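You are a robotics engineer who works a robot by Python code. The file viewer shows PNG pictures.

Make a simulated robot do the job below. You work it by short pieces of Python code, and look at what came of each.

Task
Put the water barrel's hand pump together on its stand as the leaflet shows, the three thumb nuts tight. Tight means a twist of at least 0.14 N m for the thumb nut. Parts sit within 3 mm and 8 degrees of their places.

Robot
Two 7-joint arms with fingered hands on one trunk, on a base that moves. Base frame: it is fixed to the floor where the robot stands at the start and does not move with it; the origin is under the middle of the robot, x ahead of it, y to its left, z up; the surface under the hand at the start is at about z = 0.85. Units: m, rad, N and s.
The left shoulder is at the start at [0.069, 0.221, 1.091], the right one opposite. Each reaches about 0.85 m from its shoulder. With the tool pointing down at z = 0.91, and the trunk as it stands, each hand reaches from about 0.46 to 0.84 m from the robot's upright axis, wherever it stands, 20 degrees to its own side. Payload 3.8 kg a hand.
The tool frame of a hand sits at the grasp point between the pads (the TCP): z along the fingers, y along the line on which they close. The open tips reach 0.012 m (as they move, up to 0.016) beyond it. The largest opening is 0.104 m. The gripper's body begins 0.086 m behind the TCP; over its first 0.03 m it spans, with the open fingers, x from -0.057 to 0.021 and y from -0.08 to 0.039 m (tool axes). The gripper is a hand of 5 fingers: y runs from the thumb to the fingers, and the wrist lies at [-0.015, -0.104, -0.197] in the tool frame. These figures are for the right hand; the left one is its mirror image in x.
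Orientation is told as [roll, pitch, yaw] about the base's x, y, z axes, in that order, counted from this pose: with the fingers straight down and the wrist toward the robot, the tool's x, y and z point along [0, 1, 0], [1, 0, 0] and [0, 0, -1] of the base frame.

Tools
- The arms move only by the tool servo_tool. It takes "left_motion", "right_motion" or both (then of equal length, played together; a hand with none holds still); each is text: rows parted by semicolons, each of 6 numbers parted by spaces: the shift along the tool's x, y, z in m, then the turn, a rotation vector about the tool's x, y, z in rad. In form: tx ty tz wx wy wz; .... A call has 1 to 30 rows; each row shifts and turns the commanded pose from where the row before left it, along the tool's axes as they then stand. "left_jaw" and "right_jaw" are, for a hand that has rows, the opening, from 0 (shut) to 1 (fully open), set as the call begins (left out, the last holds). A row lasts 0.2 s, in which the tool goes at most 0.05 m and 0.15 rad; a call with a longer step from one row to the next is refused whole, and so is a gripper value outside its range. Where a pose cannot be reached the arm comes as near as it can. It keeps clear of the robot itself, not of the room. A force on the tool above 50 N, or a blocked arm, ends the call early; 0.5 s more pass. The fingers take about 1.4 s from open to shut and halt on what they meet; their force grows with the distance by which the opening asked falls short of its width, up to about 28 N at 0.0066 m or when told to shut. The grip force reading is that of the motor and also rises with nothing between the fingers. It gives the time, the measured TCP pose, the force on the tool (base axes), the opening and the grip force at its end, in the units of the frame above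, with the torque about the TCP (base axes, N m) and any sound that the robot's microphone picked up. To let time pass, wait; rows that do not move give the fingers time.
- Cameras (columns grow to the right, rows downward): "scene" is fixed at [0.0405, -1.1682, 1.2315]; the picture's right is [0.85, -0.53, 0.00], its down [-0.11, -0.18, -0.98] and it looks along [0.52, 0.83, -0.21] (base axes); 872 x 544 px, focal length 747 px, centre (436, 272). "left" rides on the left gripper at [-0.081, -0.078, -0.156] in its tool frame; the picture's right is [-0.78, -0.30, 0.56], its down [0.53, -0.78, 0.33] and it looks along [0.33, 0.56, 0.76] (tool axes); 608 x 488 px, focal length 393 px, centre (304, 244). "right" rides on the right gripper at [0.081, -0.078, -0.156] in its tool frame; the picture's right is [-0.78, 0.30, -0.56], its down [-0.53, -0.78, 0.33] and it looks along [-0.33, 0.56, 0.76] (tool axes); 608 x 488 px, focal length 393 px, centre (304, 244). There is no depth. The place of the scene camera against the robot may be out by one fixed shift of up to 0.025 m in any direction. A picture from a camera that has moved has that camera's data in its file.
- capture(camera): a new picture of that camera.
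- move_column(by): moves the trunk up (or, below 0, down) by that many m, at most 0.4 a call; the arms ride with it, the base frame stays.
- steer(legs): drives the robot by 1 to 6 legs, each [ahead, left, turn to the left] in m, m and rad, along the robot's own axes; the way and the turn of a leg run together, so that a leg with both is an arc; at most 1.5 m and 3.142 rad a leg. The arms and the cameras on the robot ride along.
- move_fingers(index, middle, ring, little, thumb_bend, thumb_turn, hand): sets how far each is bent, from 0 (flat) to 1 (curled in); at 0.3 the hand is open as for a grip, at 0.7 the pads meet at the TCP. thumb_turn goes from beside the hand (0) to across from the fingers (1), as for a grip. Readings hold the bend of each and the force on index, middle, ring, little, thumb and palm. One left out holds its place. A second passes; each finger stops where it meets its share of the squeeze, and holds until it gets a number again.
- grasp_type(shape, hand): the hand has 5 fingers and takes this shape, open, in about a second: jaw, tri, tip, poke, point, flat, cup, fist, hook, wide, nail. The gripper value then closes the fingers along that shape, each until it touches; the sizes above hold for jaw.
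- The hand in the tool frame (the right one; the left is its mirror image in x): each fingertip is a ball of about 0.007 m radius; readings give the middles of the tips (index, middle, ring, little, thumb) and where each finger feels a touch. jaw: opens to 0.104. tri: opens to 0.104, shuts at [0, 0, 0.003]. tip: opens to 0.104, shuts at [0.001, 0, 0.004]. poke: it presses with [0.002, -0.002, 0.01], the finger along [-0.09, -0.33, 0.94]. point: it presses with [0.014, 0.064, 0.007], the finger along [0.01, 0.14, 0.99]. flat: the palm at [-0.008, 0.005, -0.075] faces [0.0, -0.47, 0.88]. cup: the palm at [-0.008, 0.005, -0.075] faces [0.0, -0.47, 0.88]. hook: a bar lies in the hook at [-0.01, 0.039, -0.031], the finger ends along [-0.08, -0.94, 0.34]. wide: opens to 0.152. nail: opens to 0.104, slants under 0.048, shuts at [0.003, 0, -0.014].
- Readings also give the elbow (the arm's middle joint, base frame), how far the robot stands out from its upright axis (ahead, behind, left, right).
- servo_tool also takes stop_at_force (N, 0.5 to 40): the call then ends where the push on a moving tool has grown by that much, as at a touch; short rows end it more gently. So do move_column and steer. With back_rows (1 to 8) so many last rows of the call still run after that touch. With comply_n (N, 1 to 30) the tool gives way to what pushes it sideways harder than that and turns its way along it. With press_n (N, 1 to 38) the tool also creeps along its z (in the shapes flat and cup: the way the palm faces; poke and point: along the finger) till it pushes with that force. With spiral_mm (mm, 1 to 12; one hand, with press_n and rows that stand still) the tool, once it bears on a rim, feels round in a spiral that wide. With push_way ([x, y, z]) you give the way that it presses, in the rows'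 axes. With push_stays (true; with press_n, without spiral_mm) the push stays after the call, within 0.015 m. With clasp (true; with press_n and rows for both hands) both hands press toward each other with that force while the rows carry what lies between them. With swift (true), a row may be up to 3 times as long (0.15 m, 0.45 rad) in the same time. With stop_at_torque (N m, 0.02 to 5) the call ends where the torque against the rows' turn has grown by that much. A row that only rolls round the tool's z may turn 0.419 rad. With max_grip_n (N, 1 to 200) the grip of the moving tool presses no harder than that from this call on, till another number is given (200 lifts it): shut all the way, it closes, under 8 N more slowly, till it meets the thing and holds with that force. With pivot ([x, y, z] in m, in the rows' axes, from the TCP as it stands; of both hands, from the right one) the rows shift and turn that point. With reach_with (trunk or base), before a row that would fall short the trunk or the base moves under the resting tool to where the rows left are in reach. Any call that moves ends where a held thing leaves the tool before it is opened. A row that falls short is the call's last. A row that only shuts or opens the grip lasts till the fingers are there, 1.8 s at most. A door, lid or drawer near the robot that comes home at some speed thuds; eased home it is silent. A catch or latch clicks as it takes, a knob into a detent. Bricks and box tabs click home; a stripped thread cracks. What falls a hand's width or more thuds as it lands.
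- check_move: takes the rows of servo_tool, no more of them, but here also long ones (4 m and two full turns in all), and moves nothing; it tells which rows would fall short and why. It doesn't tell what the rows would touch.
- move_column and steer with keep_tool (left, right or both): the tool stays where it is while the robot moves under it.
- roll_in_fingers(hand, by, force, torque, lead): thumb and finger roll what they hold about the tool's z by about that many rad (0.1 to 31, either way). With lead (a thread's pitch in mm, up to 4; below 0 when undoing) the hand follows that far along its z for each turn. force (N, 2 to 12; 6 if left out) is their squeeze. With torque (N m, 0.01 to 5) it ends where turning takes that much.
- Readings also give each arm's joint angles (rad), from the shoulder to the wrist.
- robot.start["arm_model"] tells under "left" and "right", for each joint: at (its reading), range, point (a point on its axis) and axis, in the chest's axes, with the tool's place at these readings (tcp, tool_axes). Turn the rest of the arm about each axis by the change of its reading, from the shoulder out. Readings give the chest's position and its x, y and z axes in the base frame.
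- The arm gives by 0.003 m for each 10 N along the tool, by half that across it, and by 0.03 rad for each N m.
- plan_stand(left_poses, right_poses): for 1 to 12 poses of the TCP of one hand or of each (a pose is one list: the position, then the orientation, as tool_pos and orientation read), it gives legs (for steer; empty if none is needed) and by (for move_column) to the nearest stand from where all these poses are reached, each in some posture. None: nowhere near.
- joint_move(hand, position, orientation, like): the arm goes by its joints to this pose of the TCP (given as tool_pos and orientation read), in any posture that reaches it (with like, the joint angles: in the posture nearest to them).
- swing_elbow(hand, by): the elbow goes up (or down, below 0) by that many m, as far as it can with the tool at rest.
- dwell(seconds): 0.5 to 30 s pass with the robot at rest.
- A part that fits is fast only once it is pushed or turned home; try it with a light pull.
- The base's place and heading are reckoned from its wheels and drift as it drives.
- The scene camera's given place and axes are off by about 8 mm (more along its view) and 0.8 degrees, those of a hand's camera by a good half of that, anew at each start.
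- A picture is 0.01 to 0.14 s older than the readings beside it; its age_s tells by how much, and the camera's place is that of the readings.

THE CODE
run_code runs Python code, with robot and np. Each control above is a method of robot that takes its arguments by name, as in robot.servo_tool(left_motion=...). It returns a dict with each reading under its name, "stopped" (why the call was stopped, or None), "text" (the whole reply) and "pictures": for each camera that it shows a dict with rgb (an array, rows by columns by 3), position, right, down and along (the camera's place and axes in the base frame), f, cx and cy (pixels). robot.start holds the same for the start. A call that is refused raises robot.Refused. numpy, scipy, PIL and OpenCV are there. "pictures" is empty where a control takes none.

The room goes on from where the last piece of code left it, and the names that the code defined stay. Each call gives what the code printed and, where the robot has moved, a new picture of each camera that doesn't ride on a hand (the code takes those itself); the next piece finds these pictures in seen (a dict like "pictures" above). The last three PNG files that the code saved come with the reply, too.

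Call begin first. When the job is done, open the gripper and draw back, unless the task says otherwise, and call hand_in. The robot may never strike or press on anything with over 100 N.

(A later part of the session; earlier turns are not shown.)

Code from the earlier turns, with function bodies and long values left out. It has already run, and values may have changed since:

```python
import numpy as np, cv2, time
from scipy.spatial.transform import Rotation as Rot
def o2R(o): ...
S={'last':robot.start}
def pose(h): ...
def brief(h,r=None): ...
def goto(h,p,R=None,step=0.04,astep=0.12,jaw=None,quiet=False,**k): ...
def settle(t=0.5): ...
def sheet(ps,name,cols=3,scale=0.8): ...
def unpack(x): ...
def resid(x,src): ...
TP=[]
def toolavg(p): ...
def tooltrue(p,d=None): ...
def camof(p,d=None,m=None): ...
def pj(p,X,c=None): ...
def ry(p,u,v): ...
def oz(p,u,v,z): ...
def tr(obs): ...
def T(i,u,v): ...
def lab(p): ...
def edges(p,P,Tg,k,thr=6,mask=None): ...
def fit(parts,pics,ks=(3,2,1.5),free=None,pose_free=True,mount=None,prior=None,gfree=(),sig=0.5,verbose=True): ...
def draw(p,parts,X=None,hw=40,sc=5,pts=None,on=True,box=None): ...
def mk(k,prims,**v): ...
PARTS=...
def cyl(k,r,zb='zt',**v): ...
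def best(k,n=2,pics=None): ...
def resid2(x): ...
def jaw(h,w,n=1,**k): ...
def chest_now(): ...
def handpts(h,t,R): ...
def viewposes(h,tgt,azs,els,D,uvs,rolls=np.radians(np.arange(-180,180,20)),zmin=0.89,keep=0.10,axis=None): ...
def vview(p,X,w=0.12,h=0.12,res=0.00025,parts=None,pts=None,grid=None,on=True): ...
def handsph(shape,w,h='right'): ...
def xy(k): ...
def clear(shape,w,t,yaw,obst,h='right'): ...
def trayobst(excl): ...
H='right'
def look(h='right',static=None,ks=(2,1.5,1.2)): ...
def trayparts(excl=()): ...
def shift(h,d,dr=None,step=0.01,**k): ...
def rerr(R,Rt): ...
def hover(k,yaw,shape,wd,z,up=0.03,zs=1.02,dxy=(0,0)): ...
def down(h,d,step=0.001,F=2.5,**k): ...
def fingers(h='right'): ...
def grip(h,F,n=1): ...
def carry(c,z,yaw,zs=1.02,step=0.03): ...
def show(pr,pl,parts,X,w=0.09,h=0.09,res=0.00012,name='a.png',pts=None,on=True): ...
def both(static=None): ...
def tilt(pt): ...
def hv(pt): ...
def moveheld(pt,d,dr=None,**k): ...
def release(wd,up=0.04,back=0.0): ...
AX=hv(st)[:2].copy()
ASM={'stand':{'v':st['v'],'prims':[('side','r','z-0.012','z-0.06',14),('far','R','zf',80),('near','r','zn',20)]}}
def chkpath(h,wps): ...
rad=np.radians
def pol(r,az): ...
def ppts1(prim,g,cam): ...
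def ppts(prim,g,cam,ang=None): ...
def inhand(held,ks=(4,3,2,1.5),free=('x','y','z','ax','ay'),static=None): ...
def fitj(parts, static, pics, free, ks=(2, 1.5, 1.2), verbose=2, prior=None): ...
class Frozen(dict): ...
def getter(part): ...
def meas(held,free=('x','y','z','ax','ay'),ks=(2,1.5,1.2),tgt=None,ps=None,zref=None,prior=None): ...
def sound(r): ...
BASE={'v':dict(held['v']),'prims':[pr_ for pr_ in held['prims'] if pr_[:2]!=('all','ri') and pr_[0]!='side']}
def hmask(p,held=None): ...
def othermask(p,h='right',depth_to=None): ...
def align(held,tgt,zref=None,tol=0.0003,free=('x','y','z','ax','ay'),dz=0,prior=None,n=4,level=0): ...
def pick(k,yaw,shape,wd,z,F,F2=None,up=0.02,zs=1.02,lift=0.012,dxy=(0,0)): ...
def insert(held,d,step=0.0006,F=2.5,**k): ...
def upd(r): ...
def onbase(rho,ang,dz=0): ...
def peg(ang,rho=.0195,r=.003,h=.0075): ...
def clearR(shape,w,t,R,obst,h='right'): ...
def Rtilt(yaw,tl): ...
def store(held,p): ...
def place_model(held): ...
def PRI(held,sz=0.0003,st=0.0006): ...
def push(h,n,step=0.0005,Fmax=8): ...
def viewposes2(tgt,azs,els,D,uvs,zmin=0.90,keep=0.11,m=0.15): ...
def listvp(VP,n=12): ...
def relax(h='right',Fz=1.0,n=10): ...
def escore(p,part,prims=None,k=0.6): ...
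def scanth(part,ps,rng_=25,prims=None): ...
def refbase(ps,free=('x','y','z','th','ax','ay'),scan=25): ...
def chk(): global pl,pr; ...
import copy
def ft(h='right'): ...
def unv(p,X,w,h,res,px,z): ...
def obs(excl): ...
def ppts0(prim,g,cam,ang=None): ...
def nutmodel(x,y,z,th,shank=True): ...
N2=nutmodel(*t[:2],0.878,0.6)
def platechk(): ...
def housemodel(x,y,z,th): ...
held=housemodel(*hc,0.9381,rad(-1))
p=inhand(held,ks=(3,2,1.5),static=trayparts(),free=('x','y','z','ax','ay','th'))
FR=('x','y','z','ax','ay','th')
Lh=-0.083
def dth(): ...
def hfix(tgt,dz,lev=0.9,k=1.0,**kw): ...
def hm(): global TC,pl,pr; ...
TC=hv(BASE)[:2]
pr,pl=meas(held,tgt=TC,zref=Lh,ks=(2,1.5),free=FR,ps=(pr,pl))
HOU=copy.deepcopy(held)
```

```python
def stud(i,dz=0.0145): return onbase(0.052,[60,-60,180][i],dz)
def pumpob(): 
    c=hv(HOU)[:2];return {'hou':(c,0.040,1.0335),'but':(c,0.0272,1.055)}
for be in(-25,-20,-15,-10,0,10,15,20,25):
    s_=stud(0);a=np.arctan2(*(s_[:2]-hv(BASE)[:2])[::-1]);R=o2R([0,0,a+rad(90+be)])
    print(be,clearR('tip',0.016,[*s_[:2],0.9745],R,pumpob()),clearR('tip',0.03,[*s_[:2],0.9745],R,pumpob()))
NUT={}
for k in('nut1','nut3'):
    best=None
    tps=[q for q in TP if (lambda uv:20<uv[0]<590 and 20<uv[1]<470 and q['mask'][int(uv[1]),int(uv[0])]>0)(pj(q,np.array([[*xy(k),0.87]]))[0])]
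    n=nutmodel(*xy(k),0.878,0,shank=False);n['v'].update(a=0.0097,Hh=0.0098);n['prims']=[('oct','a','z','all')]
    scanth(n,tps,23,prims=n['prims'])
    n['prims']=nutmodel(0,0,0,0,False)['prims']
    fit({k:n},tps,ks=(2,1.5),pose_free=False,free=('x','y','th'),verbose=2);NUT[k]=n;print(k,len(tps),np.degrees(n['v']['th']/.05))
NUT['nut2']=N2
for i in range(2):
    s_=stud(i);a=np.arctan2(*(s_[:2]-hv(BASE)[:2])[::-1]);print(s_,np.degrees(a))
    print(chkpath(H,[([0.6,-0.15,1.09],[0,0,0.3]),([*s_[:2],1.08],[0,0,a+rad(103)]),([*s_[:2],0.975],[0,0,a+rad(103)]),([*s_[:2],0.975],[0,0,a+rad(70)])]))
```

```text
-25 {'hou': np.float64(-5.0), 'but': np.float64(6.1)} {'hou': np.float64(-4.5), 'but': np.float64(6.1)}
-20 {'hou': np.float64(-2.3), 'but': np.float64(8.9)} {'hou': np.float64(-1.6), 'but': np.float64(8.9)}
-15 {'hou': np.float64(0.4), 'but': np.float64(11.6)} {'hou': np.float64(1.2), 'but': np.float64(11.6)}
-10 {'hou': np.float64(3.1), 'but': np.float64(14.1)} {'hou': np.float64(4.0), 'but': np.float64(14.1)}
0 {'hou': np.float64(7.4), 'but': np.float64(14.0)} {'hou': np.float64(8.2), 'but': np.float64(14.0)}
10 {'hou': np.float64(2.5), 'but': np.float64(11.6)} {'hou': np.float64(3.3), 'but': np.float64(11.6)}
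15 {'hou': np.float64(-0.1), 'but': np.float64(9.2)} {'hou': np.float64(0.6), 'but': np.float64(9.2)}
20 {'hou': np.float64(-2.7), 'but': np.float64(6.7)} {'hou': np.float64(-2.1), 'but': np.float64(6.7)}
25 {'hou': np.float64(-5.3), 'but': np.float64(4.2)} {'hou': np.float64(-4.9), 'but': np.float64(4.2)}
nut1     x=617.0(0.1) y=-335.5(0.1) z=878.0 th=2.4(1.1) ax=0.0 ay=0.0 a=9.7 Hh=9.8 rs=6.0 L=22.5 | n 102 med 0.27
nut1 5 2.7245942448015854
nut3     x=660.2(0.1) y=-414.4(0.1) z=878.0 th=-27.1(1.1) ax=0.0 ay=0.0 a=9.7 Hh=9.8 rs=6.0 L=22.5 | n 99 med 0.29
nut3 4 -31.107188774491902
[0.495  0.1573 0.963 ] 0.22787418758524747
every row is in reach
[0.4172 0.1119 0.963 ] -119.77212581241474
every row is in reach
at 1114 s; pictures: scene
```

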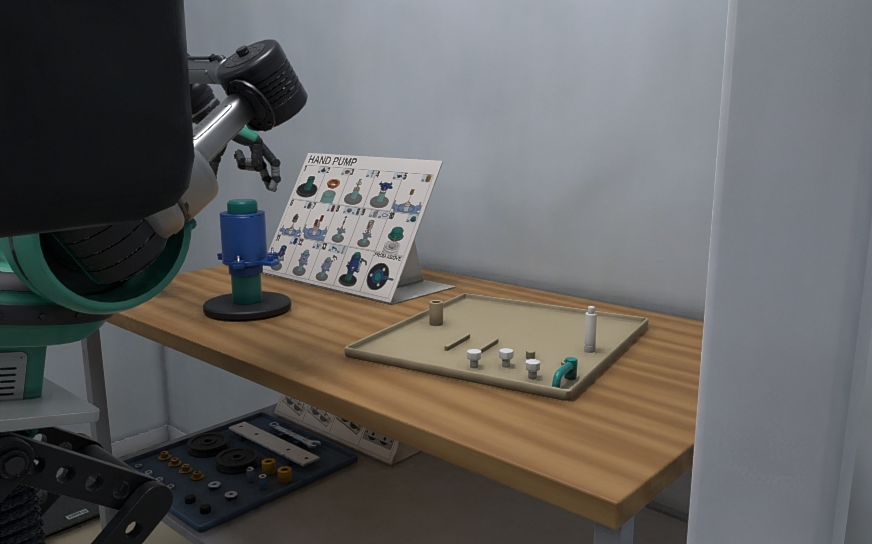

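```python
def fetchnut(k,yw):
    global held,p
    t,R=pose(H)
    if t[2]<1.075: goto(H,[*t[:2],1.085],R,step=0.015,quiet=True)
    goto(H,[0.58,-0.12,1.085],[0,0,yw],step=0.035,quiet=True)
    print(clear('tip',0.034,[*xy(k),0.877],yw,obs([k])))
    p=hover(k,yw,'tip',0.034,0.877,up=0.02,zs=1.0)
    n=NUT[k];fit({k:n},[p],ks=(2,1.5),pose_free=False,free=('x','y','th'),verbose=2)
    PARTS[k]['v'].update(x=(n['v']['x']+xy(k)[0])/2,y=(n['v']['y']+xy(k)[1])/2)
    ok=pick(k,yw,'tip',0.034,0.8772,4,F2=6,up=0.015,zs=0.885,lift=0.008)
    if not ok: return False
    r=down(H,-0.022,0.005,None);settle()
    p=look(H,trayparts());t,R=tooltrue(p)
    held=nutmodel(*t[:2],t[2]+0.0007,yw);held['v'].update(a=0.0097,Hh=0.0098)
    fit({'h':held},[p],ks=(3,2,1.5),pose_free=False,free=('x','y','th','ax','ay'),verbose=2);store(held,p);held['thl']=held['v']['th']/.05-yw
    print('in hand',held['loc']*1000,np.degrees(tilt(held)),np.degrees(held['thl']));fingers()
    sheet([vview(p,hv(held)-[0,0,.01],0.06,0.06,0.0001,{'s':held})],'a.png',1,1)
    return True
fetchnut('nut1',0.833)
```

```text
(np.float64(0.026424869055840683), 'nut2')
hover err mm [ 0.59  1.95 -1.33] mrad [ 0.8  3.  -4.2] d [ 0.1  0.1  0.2 -0.1 -0.1  0.3]
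hover err mm [-0.22 -0.53  0.55] mrad [1.2 2.7 5. ] d [-0.1 -0.6  0.3 -0.2 -0.1  0.1]
hover err mm [-0.36 -0.56  0.4 ] mrad [ 5.5  0.3 -0.6] d [-0.3 -0.4  0.  -0.1 -0.   0.1]
right t 1125.2 p [0.6171, -0.3339, 0.8966] o [-0.004, 0.002, 0.832] F [0.2, 0.6, -0.1] T [0.0, 0.03, 0.03] w 0.0321 g 0.0 stop None
nut1     x=616.9(0.1) y=-335.4(0.1) z=878.0 th=4.4(1.1) ax=0.0 ay=0.0 a=9.7 Hh=9.8 rs=6.0 L=22.5 | n 26 med 0.16
hover err mm [-0.71 -0.95  0.65] mrad [-1.4  3.9  0.4] d [-0.3 -0.6 -0.2 -0.   0.1  0.2]
hover err mm [ 0.49  0.08 -0.28] mrad [-2.   4.   0.8] d [ 0.8  0.4  0.6 -0.2 -0.2  0.4]
right t 1128.1 p [0.6148, -0.3364, 0.8921] o [-0.002, -0.004, 0.831] F [0.6, -1.2, 0.5] T [-0.03, -0.01, 0.0] w 0.0321 g 0.1 stop None
at grasp err [ 0.28 -0.33 -0.78]
at grasp err [ 0.04 -0.35  0.59]
right t 1133.6 p [0.6171, -0.3347, 0.8772] o [-0.002, -0.004, 0.831] F [-0.2, -0.6, 0.3] T [0.02, 0.01, 0.02] w 0.0175 g 4.0 stop None
   tips [[1.5, 15.0, 4.6], [-8.4, -3.0, -55.3], [-0.2, -16.8, 2.8]] ff [3.8, 0.0, 0.0, 0.0, 3.6, 0.0] [('right_touch', [[0.0009, 0.01, 0.0038], None, None, None, [-0.0002, -0.0113, 0.0025]])]
right t 1135.3 p [0.6171, -0.3348, 0.8772] o [-0.002, -0.004, 0.831] F [-1.7, 0.6, -0.9] T [-0.01, 0.02, 0.03] w 0.0169 g 5.8 stop None
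   tips [[0.7, 14.7, 3.7], [-7.8, -1.1, -58.1], [0.2, -15.2, 3.2]] ff [5.9, 0.1, 0.1, 0.1, 5.8, 0.0] [('right_touch', [[-0.0005, 0.0107, 0.0038], None, None, None, [0.0001, -0.0107, 0.0025]])]
   tips [[0.7, 14.7, 3.7], [-7.8, -1.1, -58.1], [0.2, -15.2, 3.2]] ff [5.9, 0.0, 0.0, 0.0, 5.8, 0.0] [('right_touch', [[0.0003, 0.0099, 0.0033], None, None, None, [0.0002, -0.0107, 0.0032]])]
h        x=617.1(0.2) y=-336.5(0.2) z=907.4 th=41.8(1.5) ax=0.2(0.7) ay=0.9(0.8) a=9.7 Hh=9.8 rs=6.0 L=22.5 | n 22 med 0.11
in hand [-0.9079 -0.1082 -0.6986] [0.1908 1.0396 0.    ] 0.14559726235959622
   tips [[0.7, 14.7, 3.7], [-7.8, -1.1, -58.1], [0.2, -15.2, 3.2]] ff [5.9, 0.0, 0.0, 0.1, 6.0, 0.1] [('right_touch', [[0.0004, 0.0099, 0.0039], None, None, None, [0.0, -0.01, 0.0033]])]
at 1139 s; pictures: scene, a.png
```

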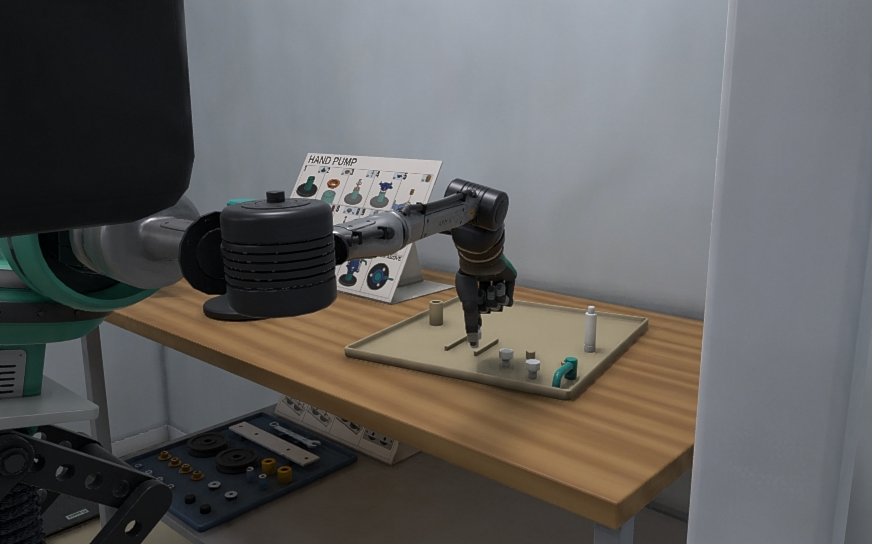

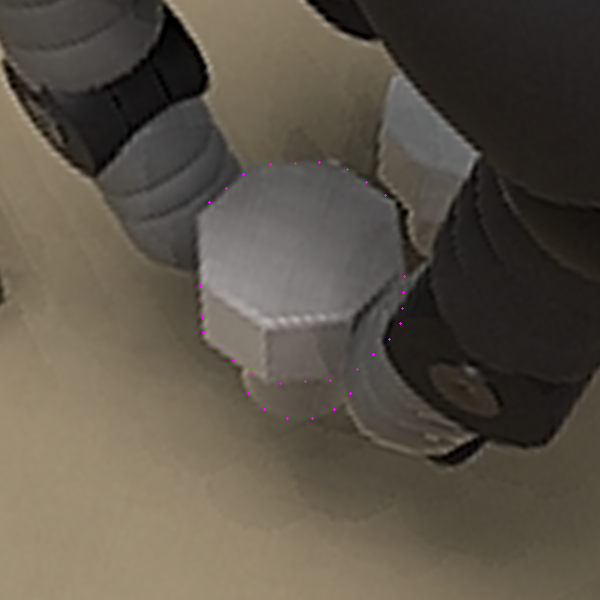

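```python
def saz(i):
    s_=stud(i);return np.arctan2(*(s_[:2]-hv(BASE)[:2])[::-1])
def nutmodel_place():
    place_model(held);held['v']['th']=(np.arctan2(pose(H)[1][1,1],pose(H)[1][0,1])+held['thl'])*.05
si=0;a=saz(si);s_=stud(si);u=np.array([np.cos(a),np.sin(a)]);yw=a+rad(98)
t,R=pose(H);goto(H,[*t[:2],1.0],R,step=0.015,quiet=True)
goto(H,[0.58,-0.05,1.09],[0,0,1.2],step=0.03,quiet=True)
r=goto(H,[*(s_[:2]+0.012*u),1.09],[0,0,yw],step=0.025,quiet=True)
r=goto(H,[*(s_[:2]+0.012*u),1.0],[0,0,yw],step=0.005,quiet=True,stop_at_force=2.5);settle();brief(H);fingers()
nutmodel_place()
ASM['hou']={'v':HOU['v'],'prims':[('far','r','z',48),('side','r','z-0.004','z-L+0.012',14)]}
pr,pl=both()
from PIL import Image
Image.fromarray(np.hstack([pr['rgb'],pl['rgb']])).save('b.png')
show(pr,pl,{'h':held},np.array([*s_[:2],0.98]),w=0.09,h=0.09,res=0.00014,pts=s_[None])
```

```text
right t 1144.1 p [0.5806, -0.0462, 1.0886] o [0.003, -0.002, 1.199] F [0.1, -1.3, -0.8] T [-0.01, 0.02, -0.01] w 0.017 g 5.3 stop None
   err [ 0.0006  0.0038 -0.0014] ang 0.004
right t 1152.0 p [0.5073, 0.1559, 0.9995] o [0.004, -0.001, 1.718] F [-0.1, -0.7, 0.9] T [0.01, 0.01, 0.04] w 0.017 g 5.8 stop None
   tips [[0.7, 14.7, 3.7], [-7.8, -1.1, -58.1], [0.2, -15.2, 3.2]] ff [5.7, 0.1, 0.1, 0.0, 5.8, 0.0] [('right_touch', [[-0.0002, 0.0106, 0.0038], None, None, None, [0.0003, -0.0113, 0.0027]])]
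at 1152 s; pictures: scene, b.png, a.png
```

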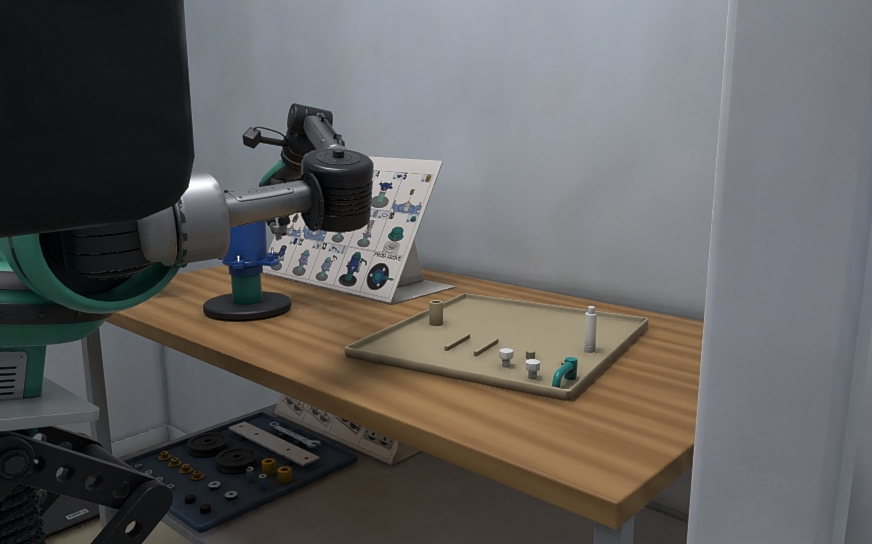

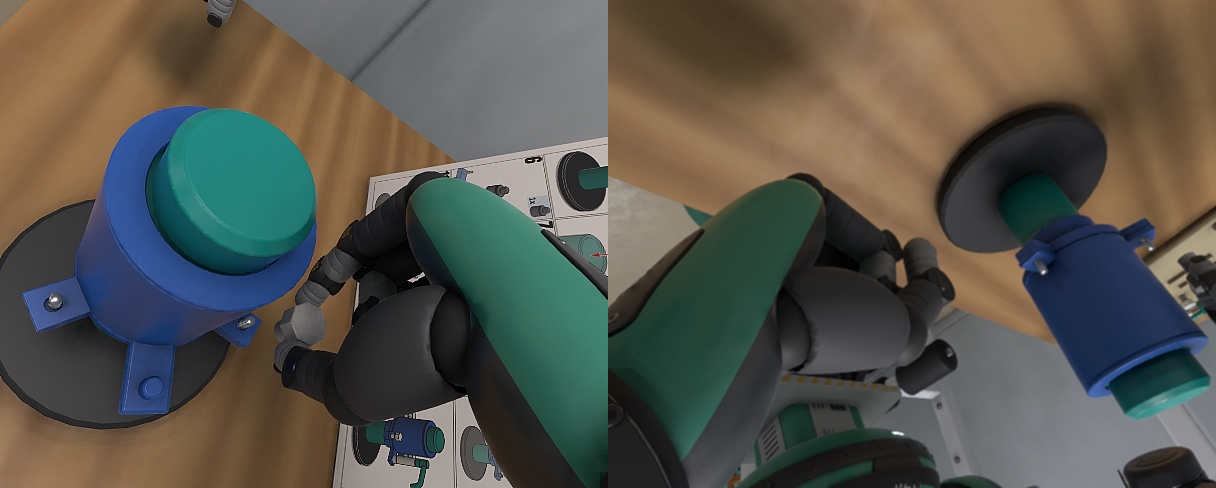

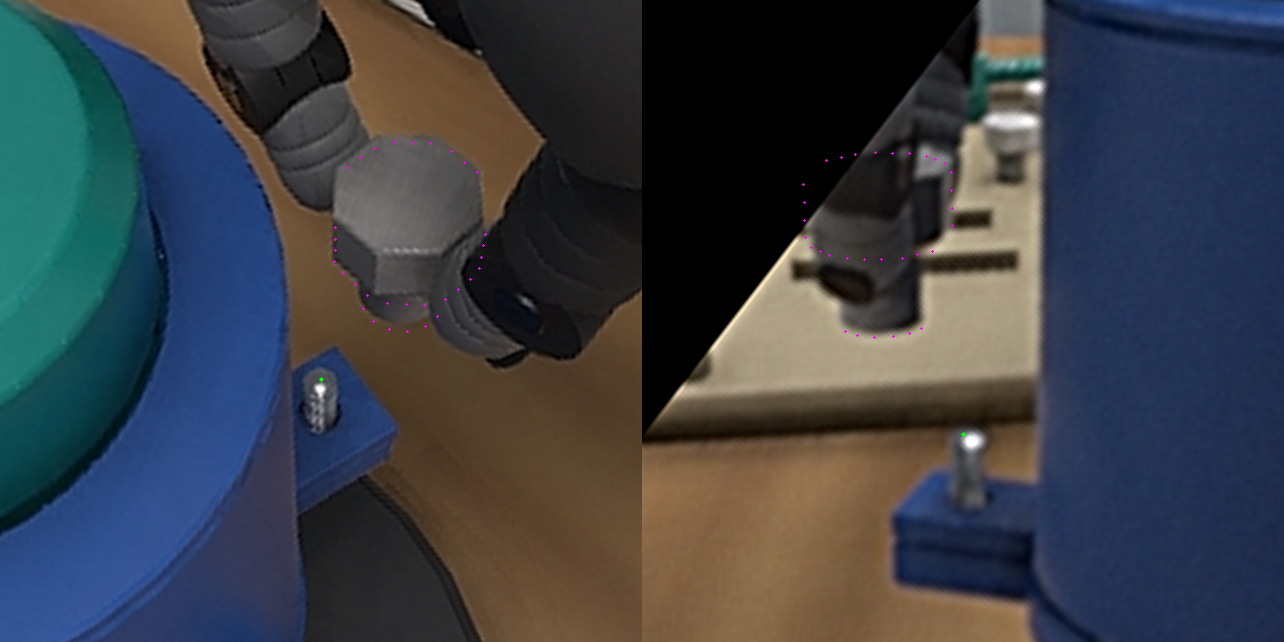

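```python
def studmodel(s_): return {'v':dict(x=s_[0],y=s_[1],z=s_[2]+0.0005,r=0.0024),'prims':[('side','r','z-0.002','z-0.008',6),('far',0.002,'z-0.0008',10)]}
ST=studmodel(s_)
fit({'s':ST},[pr,pl],ks=(2.5,2,1.5),pose_free=False,free=('x','y','z'),verbose=2,prior={('s','z'):(0.9635,0.0007)})
print((hv(ST)-s_)*1000)
held['prims']=[('oct','a','z','far'),('oct','a','z-Hh','near'),('octs','a','z-0.001','z-Hh+0.001',4),('near','rs','z-L',16)]
def nutfit(ps,free=('x','y','z','ax','ay','th'),ks=(2.5,2,1.5)):
    pri={('h',n):(held['v'][n],0.0012) for n in('ax','ay') if n in free}
    fit({'h':held},list(ps),ks=ks,pose_free=False,free=free,verbose=2,prior=pri)
    t,R=tooltrue(ps[0]);held['loc']=(hv(held)-t)@R
    bot=hv(held)+Rot.from_rotvec(tilt(held)).apply([0,0,-held['v']['L']]);held['bot']=bot;held['off']=bot[:2]-hv(ST)[:2]
    print('   in hand',(held['loc']*1000).round(1),'tilt',np.degrees(tilt(held)[:2]).round(1),'bottom-stud',((bot-hv(ST))*1000).round(2))
nutfit((pr,pl))
r=moveheld(held,[*(-held['off']),0],-tilt(held)*0.5,step=0.003,stop_at_force=2.5)
r=moveheld(held,[0,0,-(held['bot'][2]-hv(ST)[2]-0.004)],step=0.002,stop_at_force=2.5);brief(H);fingers()
pr,pl=both();nutfit((pr,pl))
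show(pr,pl,{'h':held,'s':ST},np.array([*s_[:2],0.972]),w=0.06,h=0.06,res=0.0001)
```

```text
s        x=495.0(0.1) y=157.4(0.1) z=963.6(0.2) r=2.4 | n 31 med 0.20
[-0.0499  0.0653  0.6399]
h        x=508.1(0.2) y=156.3(0.2) z=1001.3(0.1) th=86.2(1.5) ax=-0.3(0.7) ay=0.6(0.5) a=9.7 Hh=9.8 rs=6.0 L=22.5 | n 40 med 0.26
   in hand [-0.4 -0.9 -2. ] tilt [-0.3  0.7] bottom-stud [12.84 -1.12 15.21]
right t 1155.8 p [0.4955, 0.1574, 0.9859] o [-0.003, -0.007, 1.721] F [-0.2, 0.0, 0.5] T [0.01, 0.01, 0.02] w 0.017 g 5.9 stop None
   tips [[0.7, 14.7, 3.7], [-7.8, -1.1, -58.1], [0.2, -15.2, 3.2]] ff [5.8, 0.0, 0.0, 0.1, 5.8, 0.1] [('right_touch', [[0.0005, 0.0105, 0.0038], None, None, None, [0.001, -0.011, 0.0033]])]
h        x=494.7(0.2) y=156.4(0.3) z=990.0(0.2) th=83.4(2.1) ax=-0.5(0.8) ay=0.1(0.9) a=9.7 Hh=9.8 rs=6.0 L=22.5 | n 25 med 0.42
   in hand [ 1.2 -1.2 -4. ] tilt [-0.6  0.1] bottom-stud [-0.34 -1.14  3.84]
at 1156 s; pictures: scene, a.png
```

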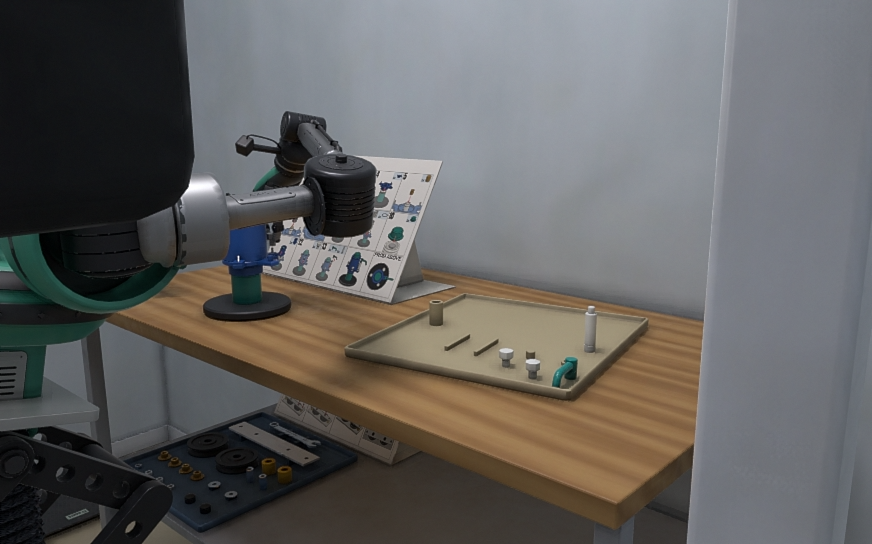

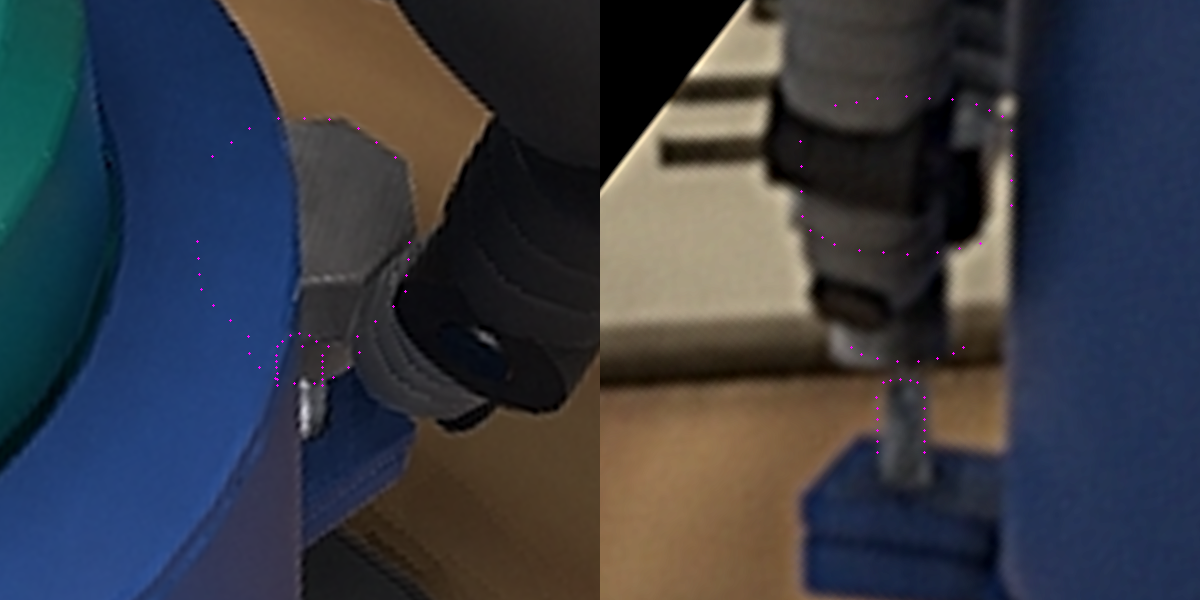

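```python
LOC=np.array([-0.0004,-0.0009,-0.002]);AXL=o2R([0.004,-0.001,1.718]).T@Rot.from_rotvec(np.radians([-0.3,0.7,0])).apply([0,0,1])
def nutpose(pr):
    t,R=tooltrue(pr);c=t+R@LOC;a_=R@AXL;held['v'].update(x=c[0],y=c[1],z=c[2],ax=-a_[1]*.05,ay=a_[0]*.05,th=(np.arctan2(R[1,1],R[0,1])+held['thl'])*.05)
    held['bot']=c-a_*held['v']['L'];held['off']=held['bot'][:2]-hv(ST)[:2]
    print('   tilt',np.degrees(tilt(held)[:2]).round(1),'bottom-stud',((held['bot']-hv(ST))*1000).round(2),'d',(pr['d'][:3]*1000).round(1))
def nshow(name='a.png',on=True): show(pr,pl,{'h':held,'s':ST},np.array([*hv(ST)[:2],0.968]),w=0.05,h=0.05,res=0.00008,name=name,on=on)
nutpose(pr);nshow()
```

```text
tilt [0.1 0.4] bottom-stud [ 1.08 -0.35  1.87] d [ 0.1  0.1 -0.4]
at 1156 s; pictures: a.png
```

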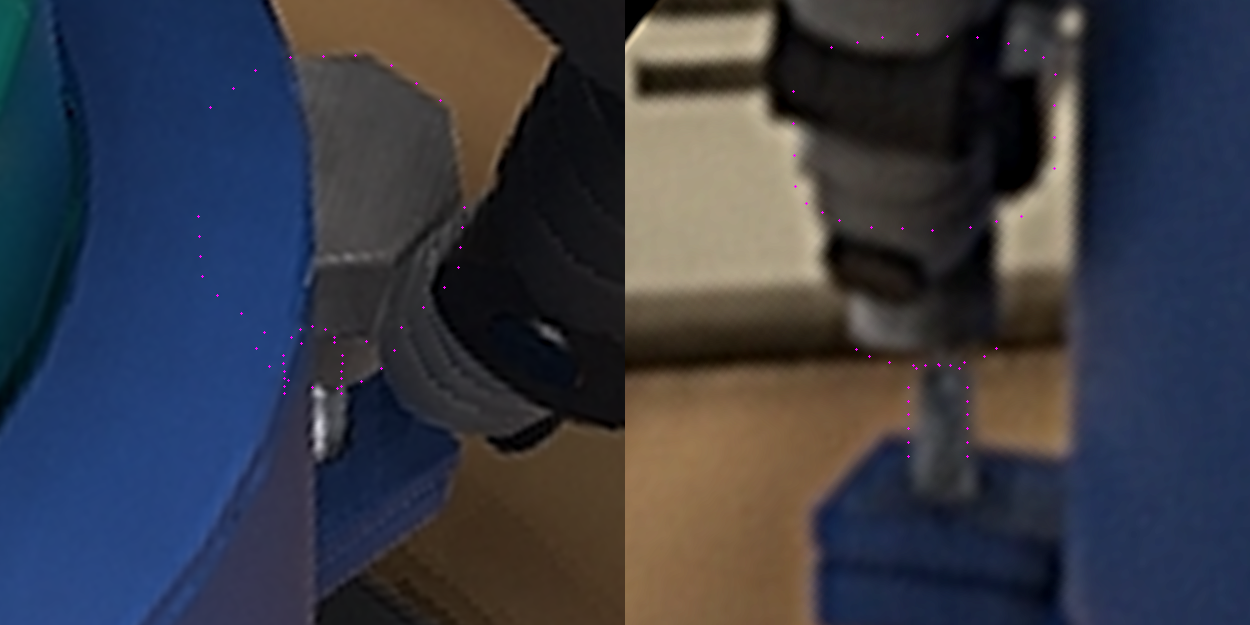

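```python
ST['v']['y']-=0.0007;ST['v']['x']-=0.0001
r=shift(H,[-0.0014,-0.0005,0.0005],step=0.001);settle();brief(H)
pr,pl=both();nutpose(pr);nshow()
```

```text
right t 1157.0 p [0.4949, 0.1565, 0.989] o [-0.003, -0.007, 1.721] F [-0.6, 0.5, 0.6] T [0.01, -0.01, 0.0] w 0.017 g 5.9 stop None
   tilt [0.1 0.3] bottom-stud [-0.5   0.3   4.77] d [-0.6  0.5  0.1]
at 1157 s; pictures: scene, a.png
```

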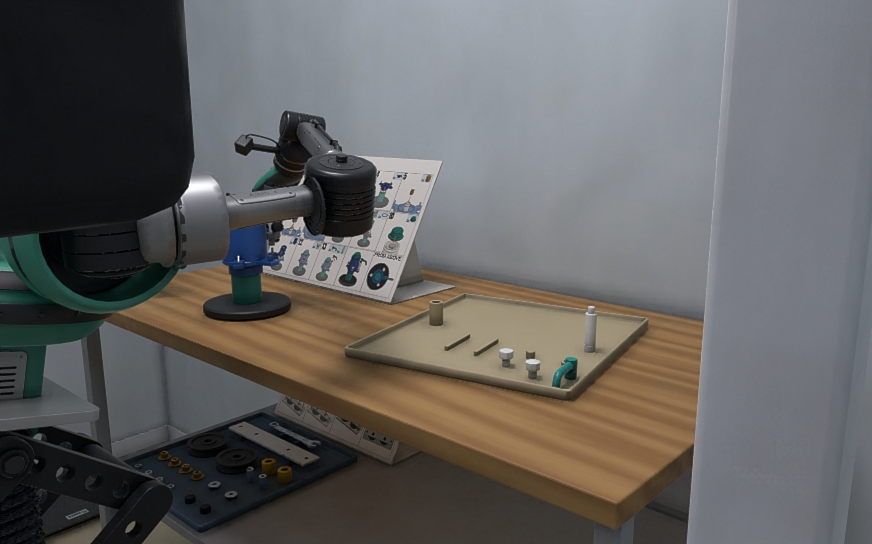

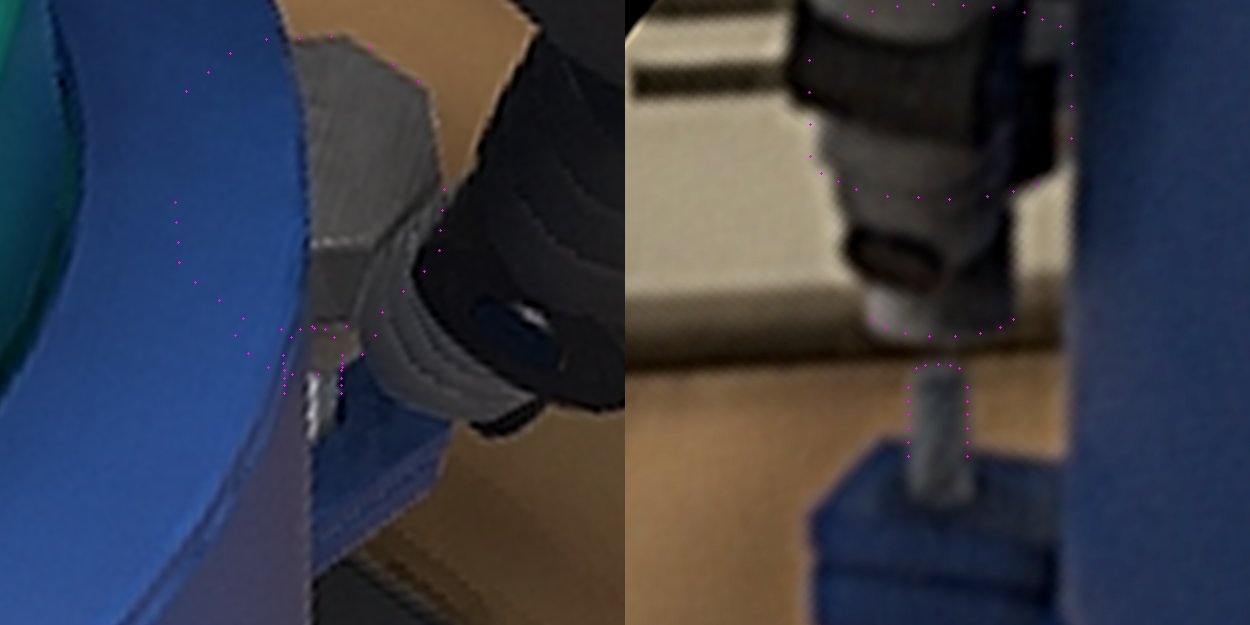

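```python
r=down(H,0.012,0.0006,2.0);settle();brief(H);fingers();print(r['text'].split('\n')[0:3])
pr,pl=both();nutpose(pr);nshow()
```

```text
right t 1161.6 p [0.4934, 0.157, 0.9781] o [-0.003, -0.007, 1.721] F [-0.9, 0.4, -1.3] T [0.01, 0.02, 0.0] w 0.0156 g 6.4 stop None
   tips [[0.7, 14.7, 3.7], [-8.2, -1.6, -58.7], [0.2, -15.2, 3.2]] ff [5.3, 0.0, 0.0, 0.1, 5.3, 0.0] [('right_touch', [[0.0001, 0.0099, 0.005], None, None, None, [0.0002, -0.0102, 0.0026]])]
['time_s: 1161.0', 'left_tool_pos: [0.3462, 0.2831, 0.9955]', 'left_orientation: [-0.397, 1.499, 1.383]']
   tilt [0.2 0.4] bottom-stud [-0.7  -0.47 -5.65] d [0.5 0.2 0.1]
at 1162 s; pictures: scene, a.png
```

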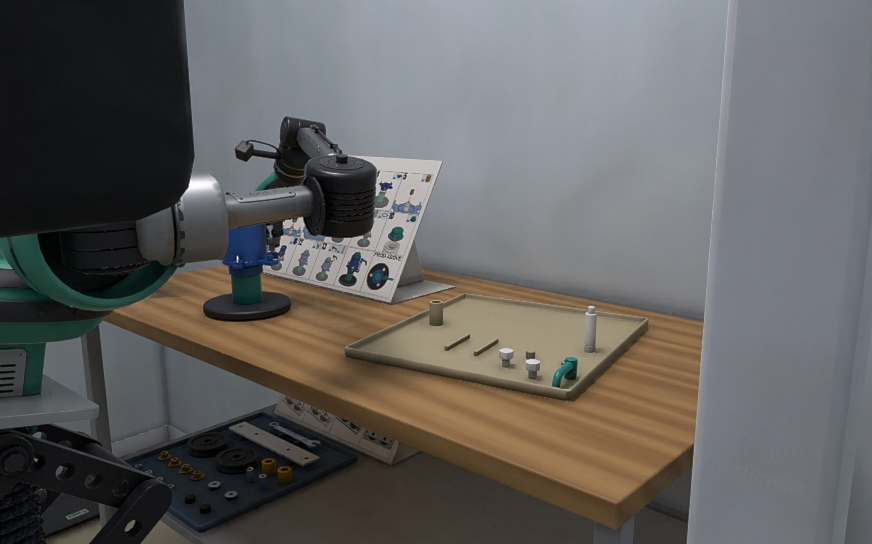

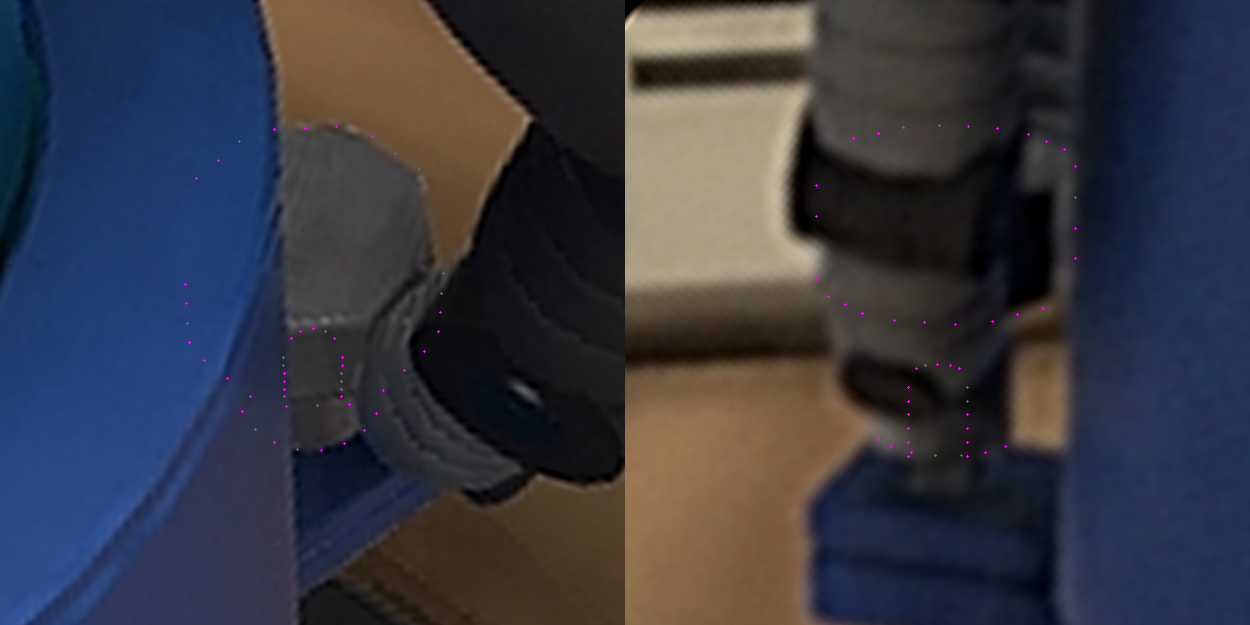

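```python
r=down(H,0.007,0.0005,2.0);settle();brief(H);fingers();print(r['stopped'])
pr,pl=both();nutpose(pr);nshow(on=False);print(held['bot'])
```

```text
right t 1163.7 p [0.4938, 0.1579, 0.978] o [-0.003, -0.009, 1.721] F [0.7, 1.0, 1.2] T [0.0, 0.01, -0.02] w 0.0156 g 5.8 stop None
   tips [[0.7, 14.7, 3.7], [-8.2, -1.6, -58.7], [0.2, -15.2, 3.2]] ff [5.6, 0.0, 0.0, 0.0, 5.5, 0.0] [('right_touch', [[0.0, 0.0102, 0.0048], None, None, None, [0.0004, -0.0093, 0.0033]])]
stopped in row 6 (right hand): the force on the tool changed by as much as was asked; the commanded pose now lies on the row's line, as far along as the tool got
   tilt [0.2 0.3] bottom-stud [-0.72  0.31 -6.18] d [-0.1  0.2 -0.1]
[0.4942 0.157  0.9574]
at 1164 s; pictures: scene, a.png
```

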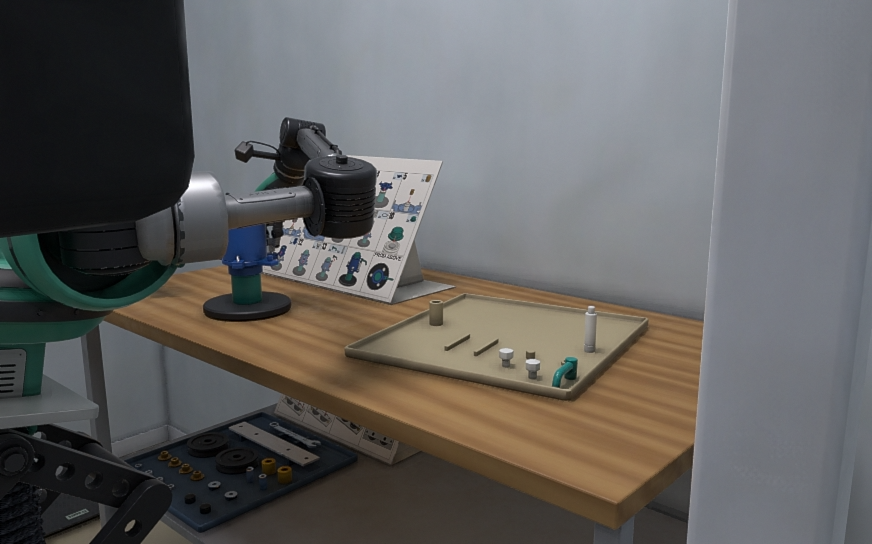

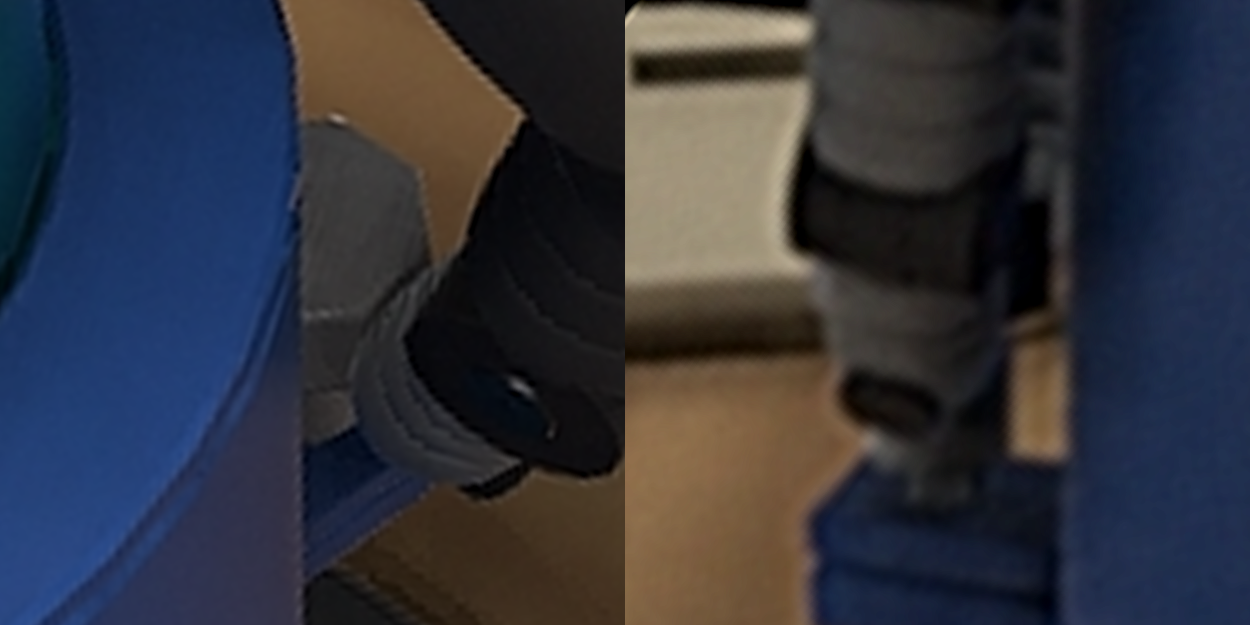

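```python
r=shift(H,[0,0,0],[0,0,-rad(8.5)]);settle();brief(H);fingers()
r=upd(robot.roll_in_fingers(hand=H,by=6.28,force=5,torque=0.08,lead=0.8))
print('\n'.join(l for l in r['text'].split('\n') if not l.startswith('left_')))
pr,pl=both();nshow(on=False)
```

```text
right t 1165.3 p [0.4943, 0.1573, 0.9775] o [-0.005, -0.006, 1.574] F [-0.7, 0.1, 0.7] T [0.01, -0.01, -0.01] w 0.0158 g 6.2 stop None
   tips [[0.7, 14.7, 3.7], [-8.2, -1.6, -58.7], [-0.6, -15.7, 2.8]] ff [5.6, 0.0, 0.0, 0.0, 5.7, 0.1] [('right_touch', [[-0.0015, 0.0104, 0.0045], None, None, None, [-0.0004, -0.0107, 0.003]])]
time_s: 1233.1
right_tool_pos: [0.4935, 0.1577, 0.9785]
right_orientation: [-0.004, -0.003, 1.925]
right_force: [1.8, 0.3, 0.4]
right_torque: [0.0, 0.05, -0.03]
right_width: 0.0378
right_finger_force: 0.0
right_shape: tip
right_bend: [0.55, 0.93, 0.95, 0.96, 0.55, 1.0]
right_finger forces: [1.3, 0.0, 0.1, 0.0, 0.0, 0.0]
right_fingertips: [[0.0008, 0.0255, 0.0039], [-0.0082, -0.0043, -0.0473], [-0.0253, -0.007, -0.054], [-0.0364, -0.0076, -0.062], [0.0001, -0.0262, 0.0032]]
right_touch: [[0.0115, 0.0317, -0.0542], -, -, -, -]
right_joint angles: [1.719, 0.232, -1.255, 1.325, 1.78, -1.292, -0.565]
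right_elbow: [0.4496, -0.2403, 1.0882]
trunk travel left (down, up): [-0.177, 0.28]
robot x, y, heading: [0.0268, -0.0947, 0.295]
stands out: [0.589, 0.344, 0.572, 0.339]
chest position: [0.0564, -0.0869, 1.1021]
chest axes: [[0.9371, 0.2845, -0.2023], [-0.2905, 0.9569, -0.0003], [0.1935, 0.059, 0.9793]]
fingers rolled: 6.144
strokes: 11
stopped: it turns too hard, or the strokes slip, at about 0.02 N m
at 1233 s; pictures: scene, a.png
```

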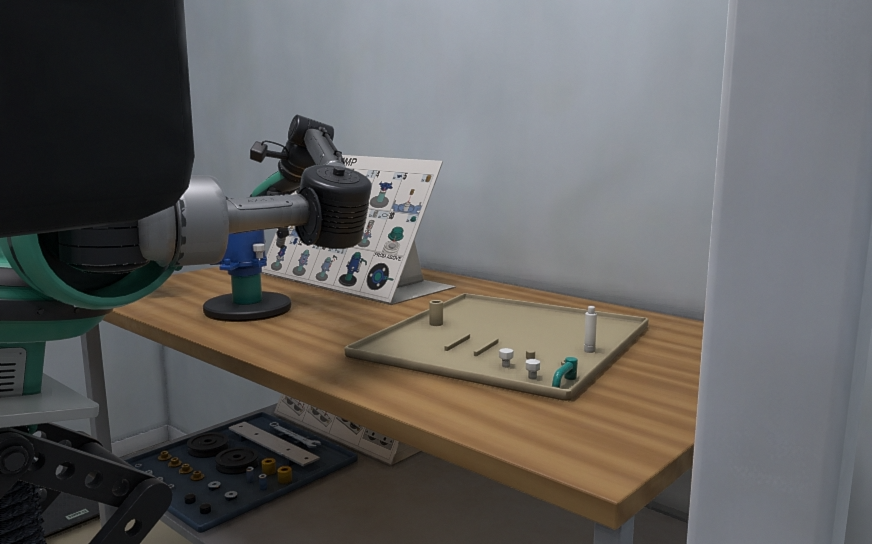

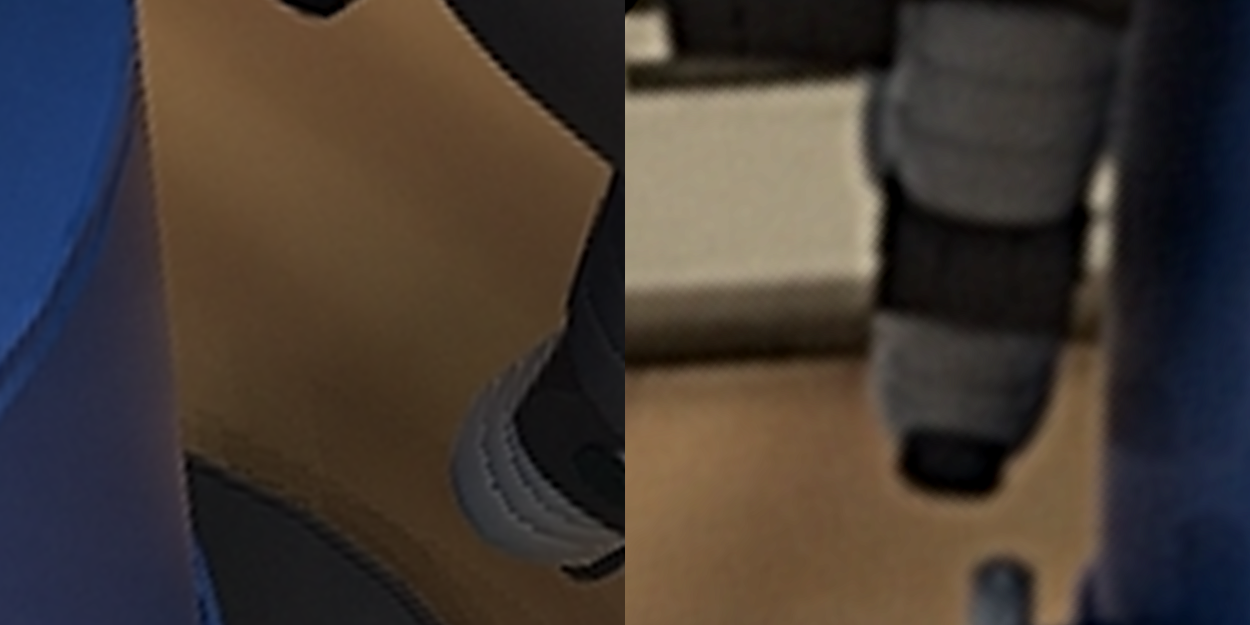

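```python
Image.fromarray(np.hstack([pr['rgb'],pl['rgb']])).save('b.png')
r=shift(H,[0.012,0,0.003],step=0.003);settle();brief(H);fingers()
r=shift(H,[0.0,0,0.03],step=0.006);settle();brief(H);fingers()
pr,pl=both({'stand':ASM['stand']})
show(pr,pl,{},np.array([*AX[:2],0.98]),w=0.17,h=0.16,res=0.00025)
```

```text
right t 1234.9 p [0.5055, 0.1572, 0.9807] o [-0.008, -0.004, 1.922] F [-0.7, 0.1, 0.3] T [0.02, 0.04, 0.02] w 0.0372 g 0.1 stop None
   tips [[0.8, 25.5, 3.9], [-8.2, -4.3, -47.3], [0.1, -26.2, 3.2]] ff [0.0, 0.1, 0.0, 0.0, 0.1, 0.0] []
right t 1236.8 p [0.5061, 0.1564, 1.0109] o [-0.006, -0.004, 1.922] F [1.7, 0.5, -0.4] T [-0.01, -0.02, 0.02] w 0.0372 g 0.1 stop None
   tips [[0.8, 25.5, 3.9], [-8.2, -4.3, -47.3], [0.1, -26.2, 3.2]] ff [0.0, 0.0, 0.1, 0.0, 0.1, 0.0] []
at 1237 s; pictures: scene, b.png, a.png
```

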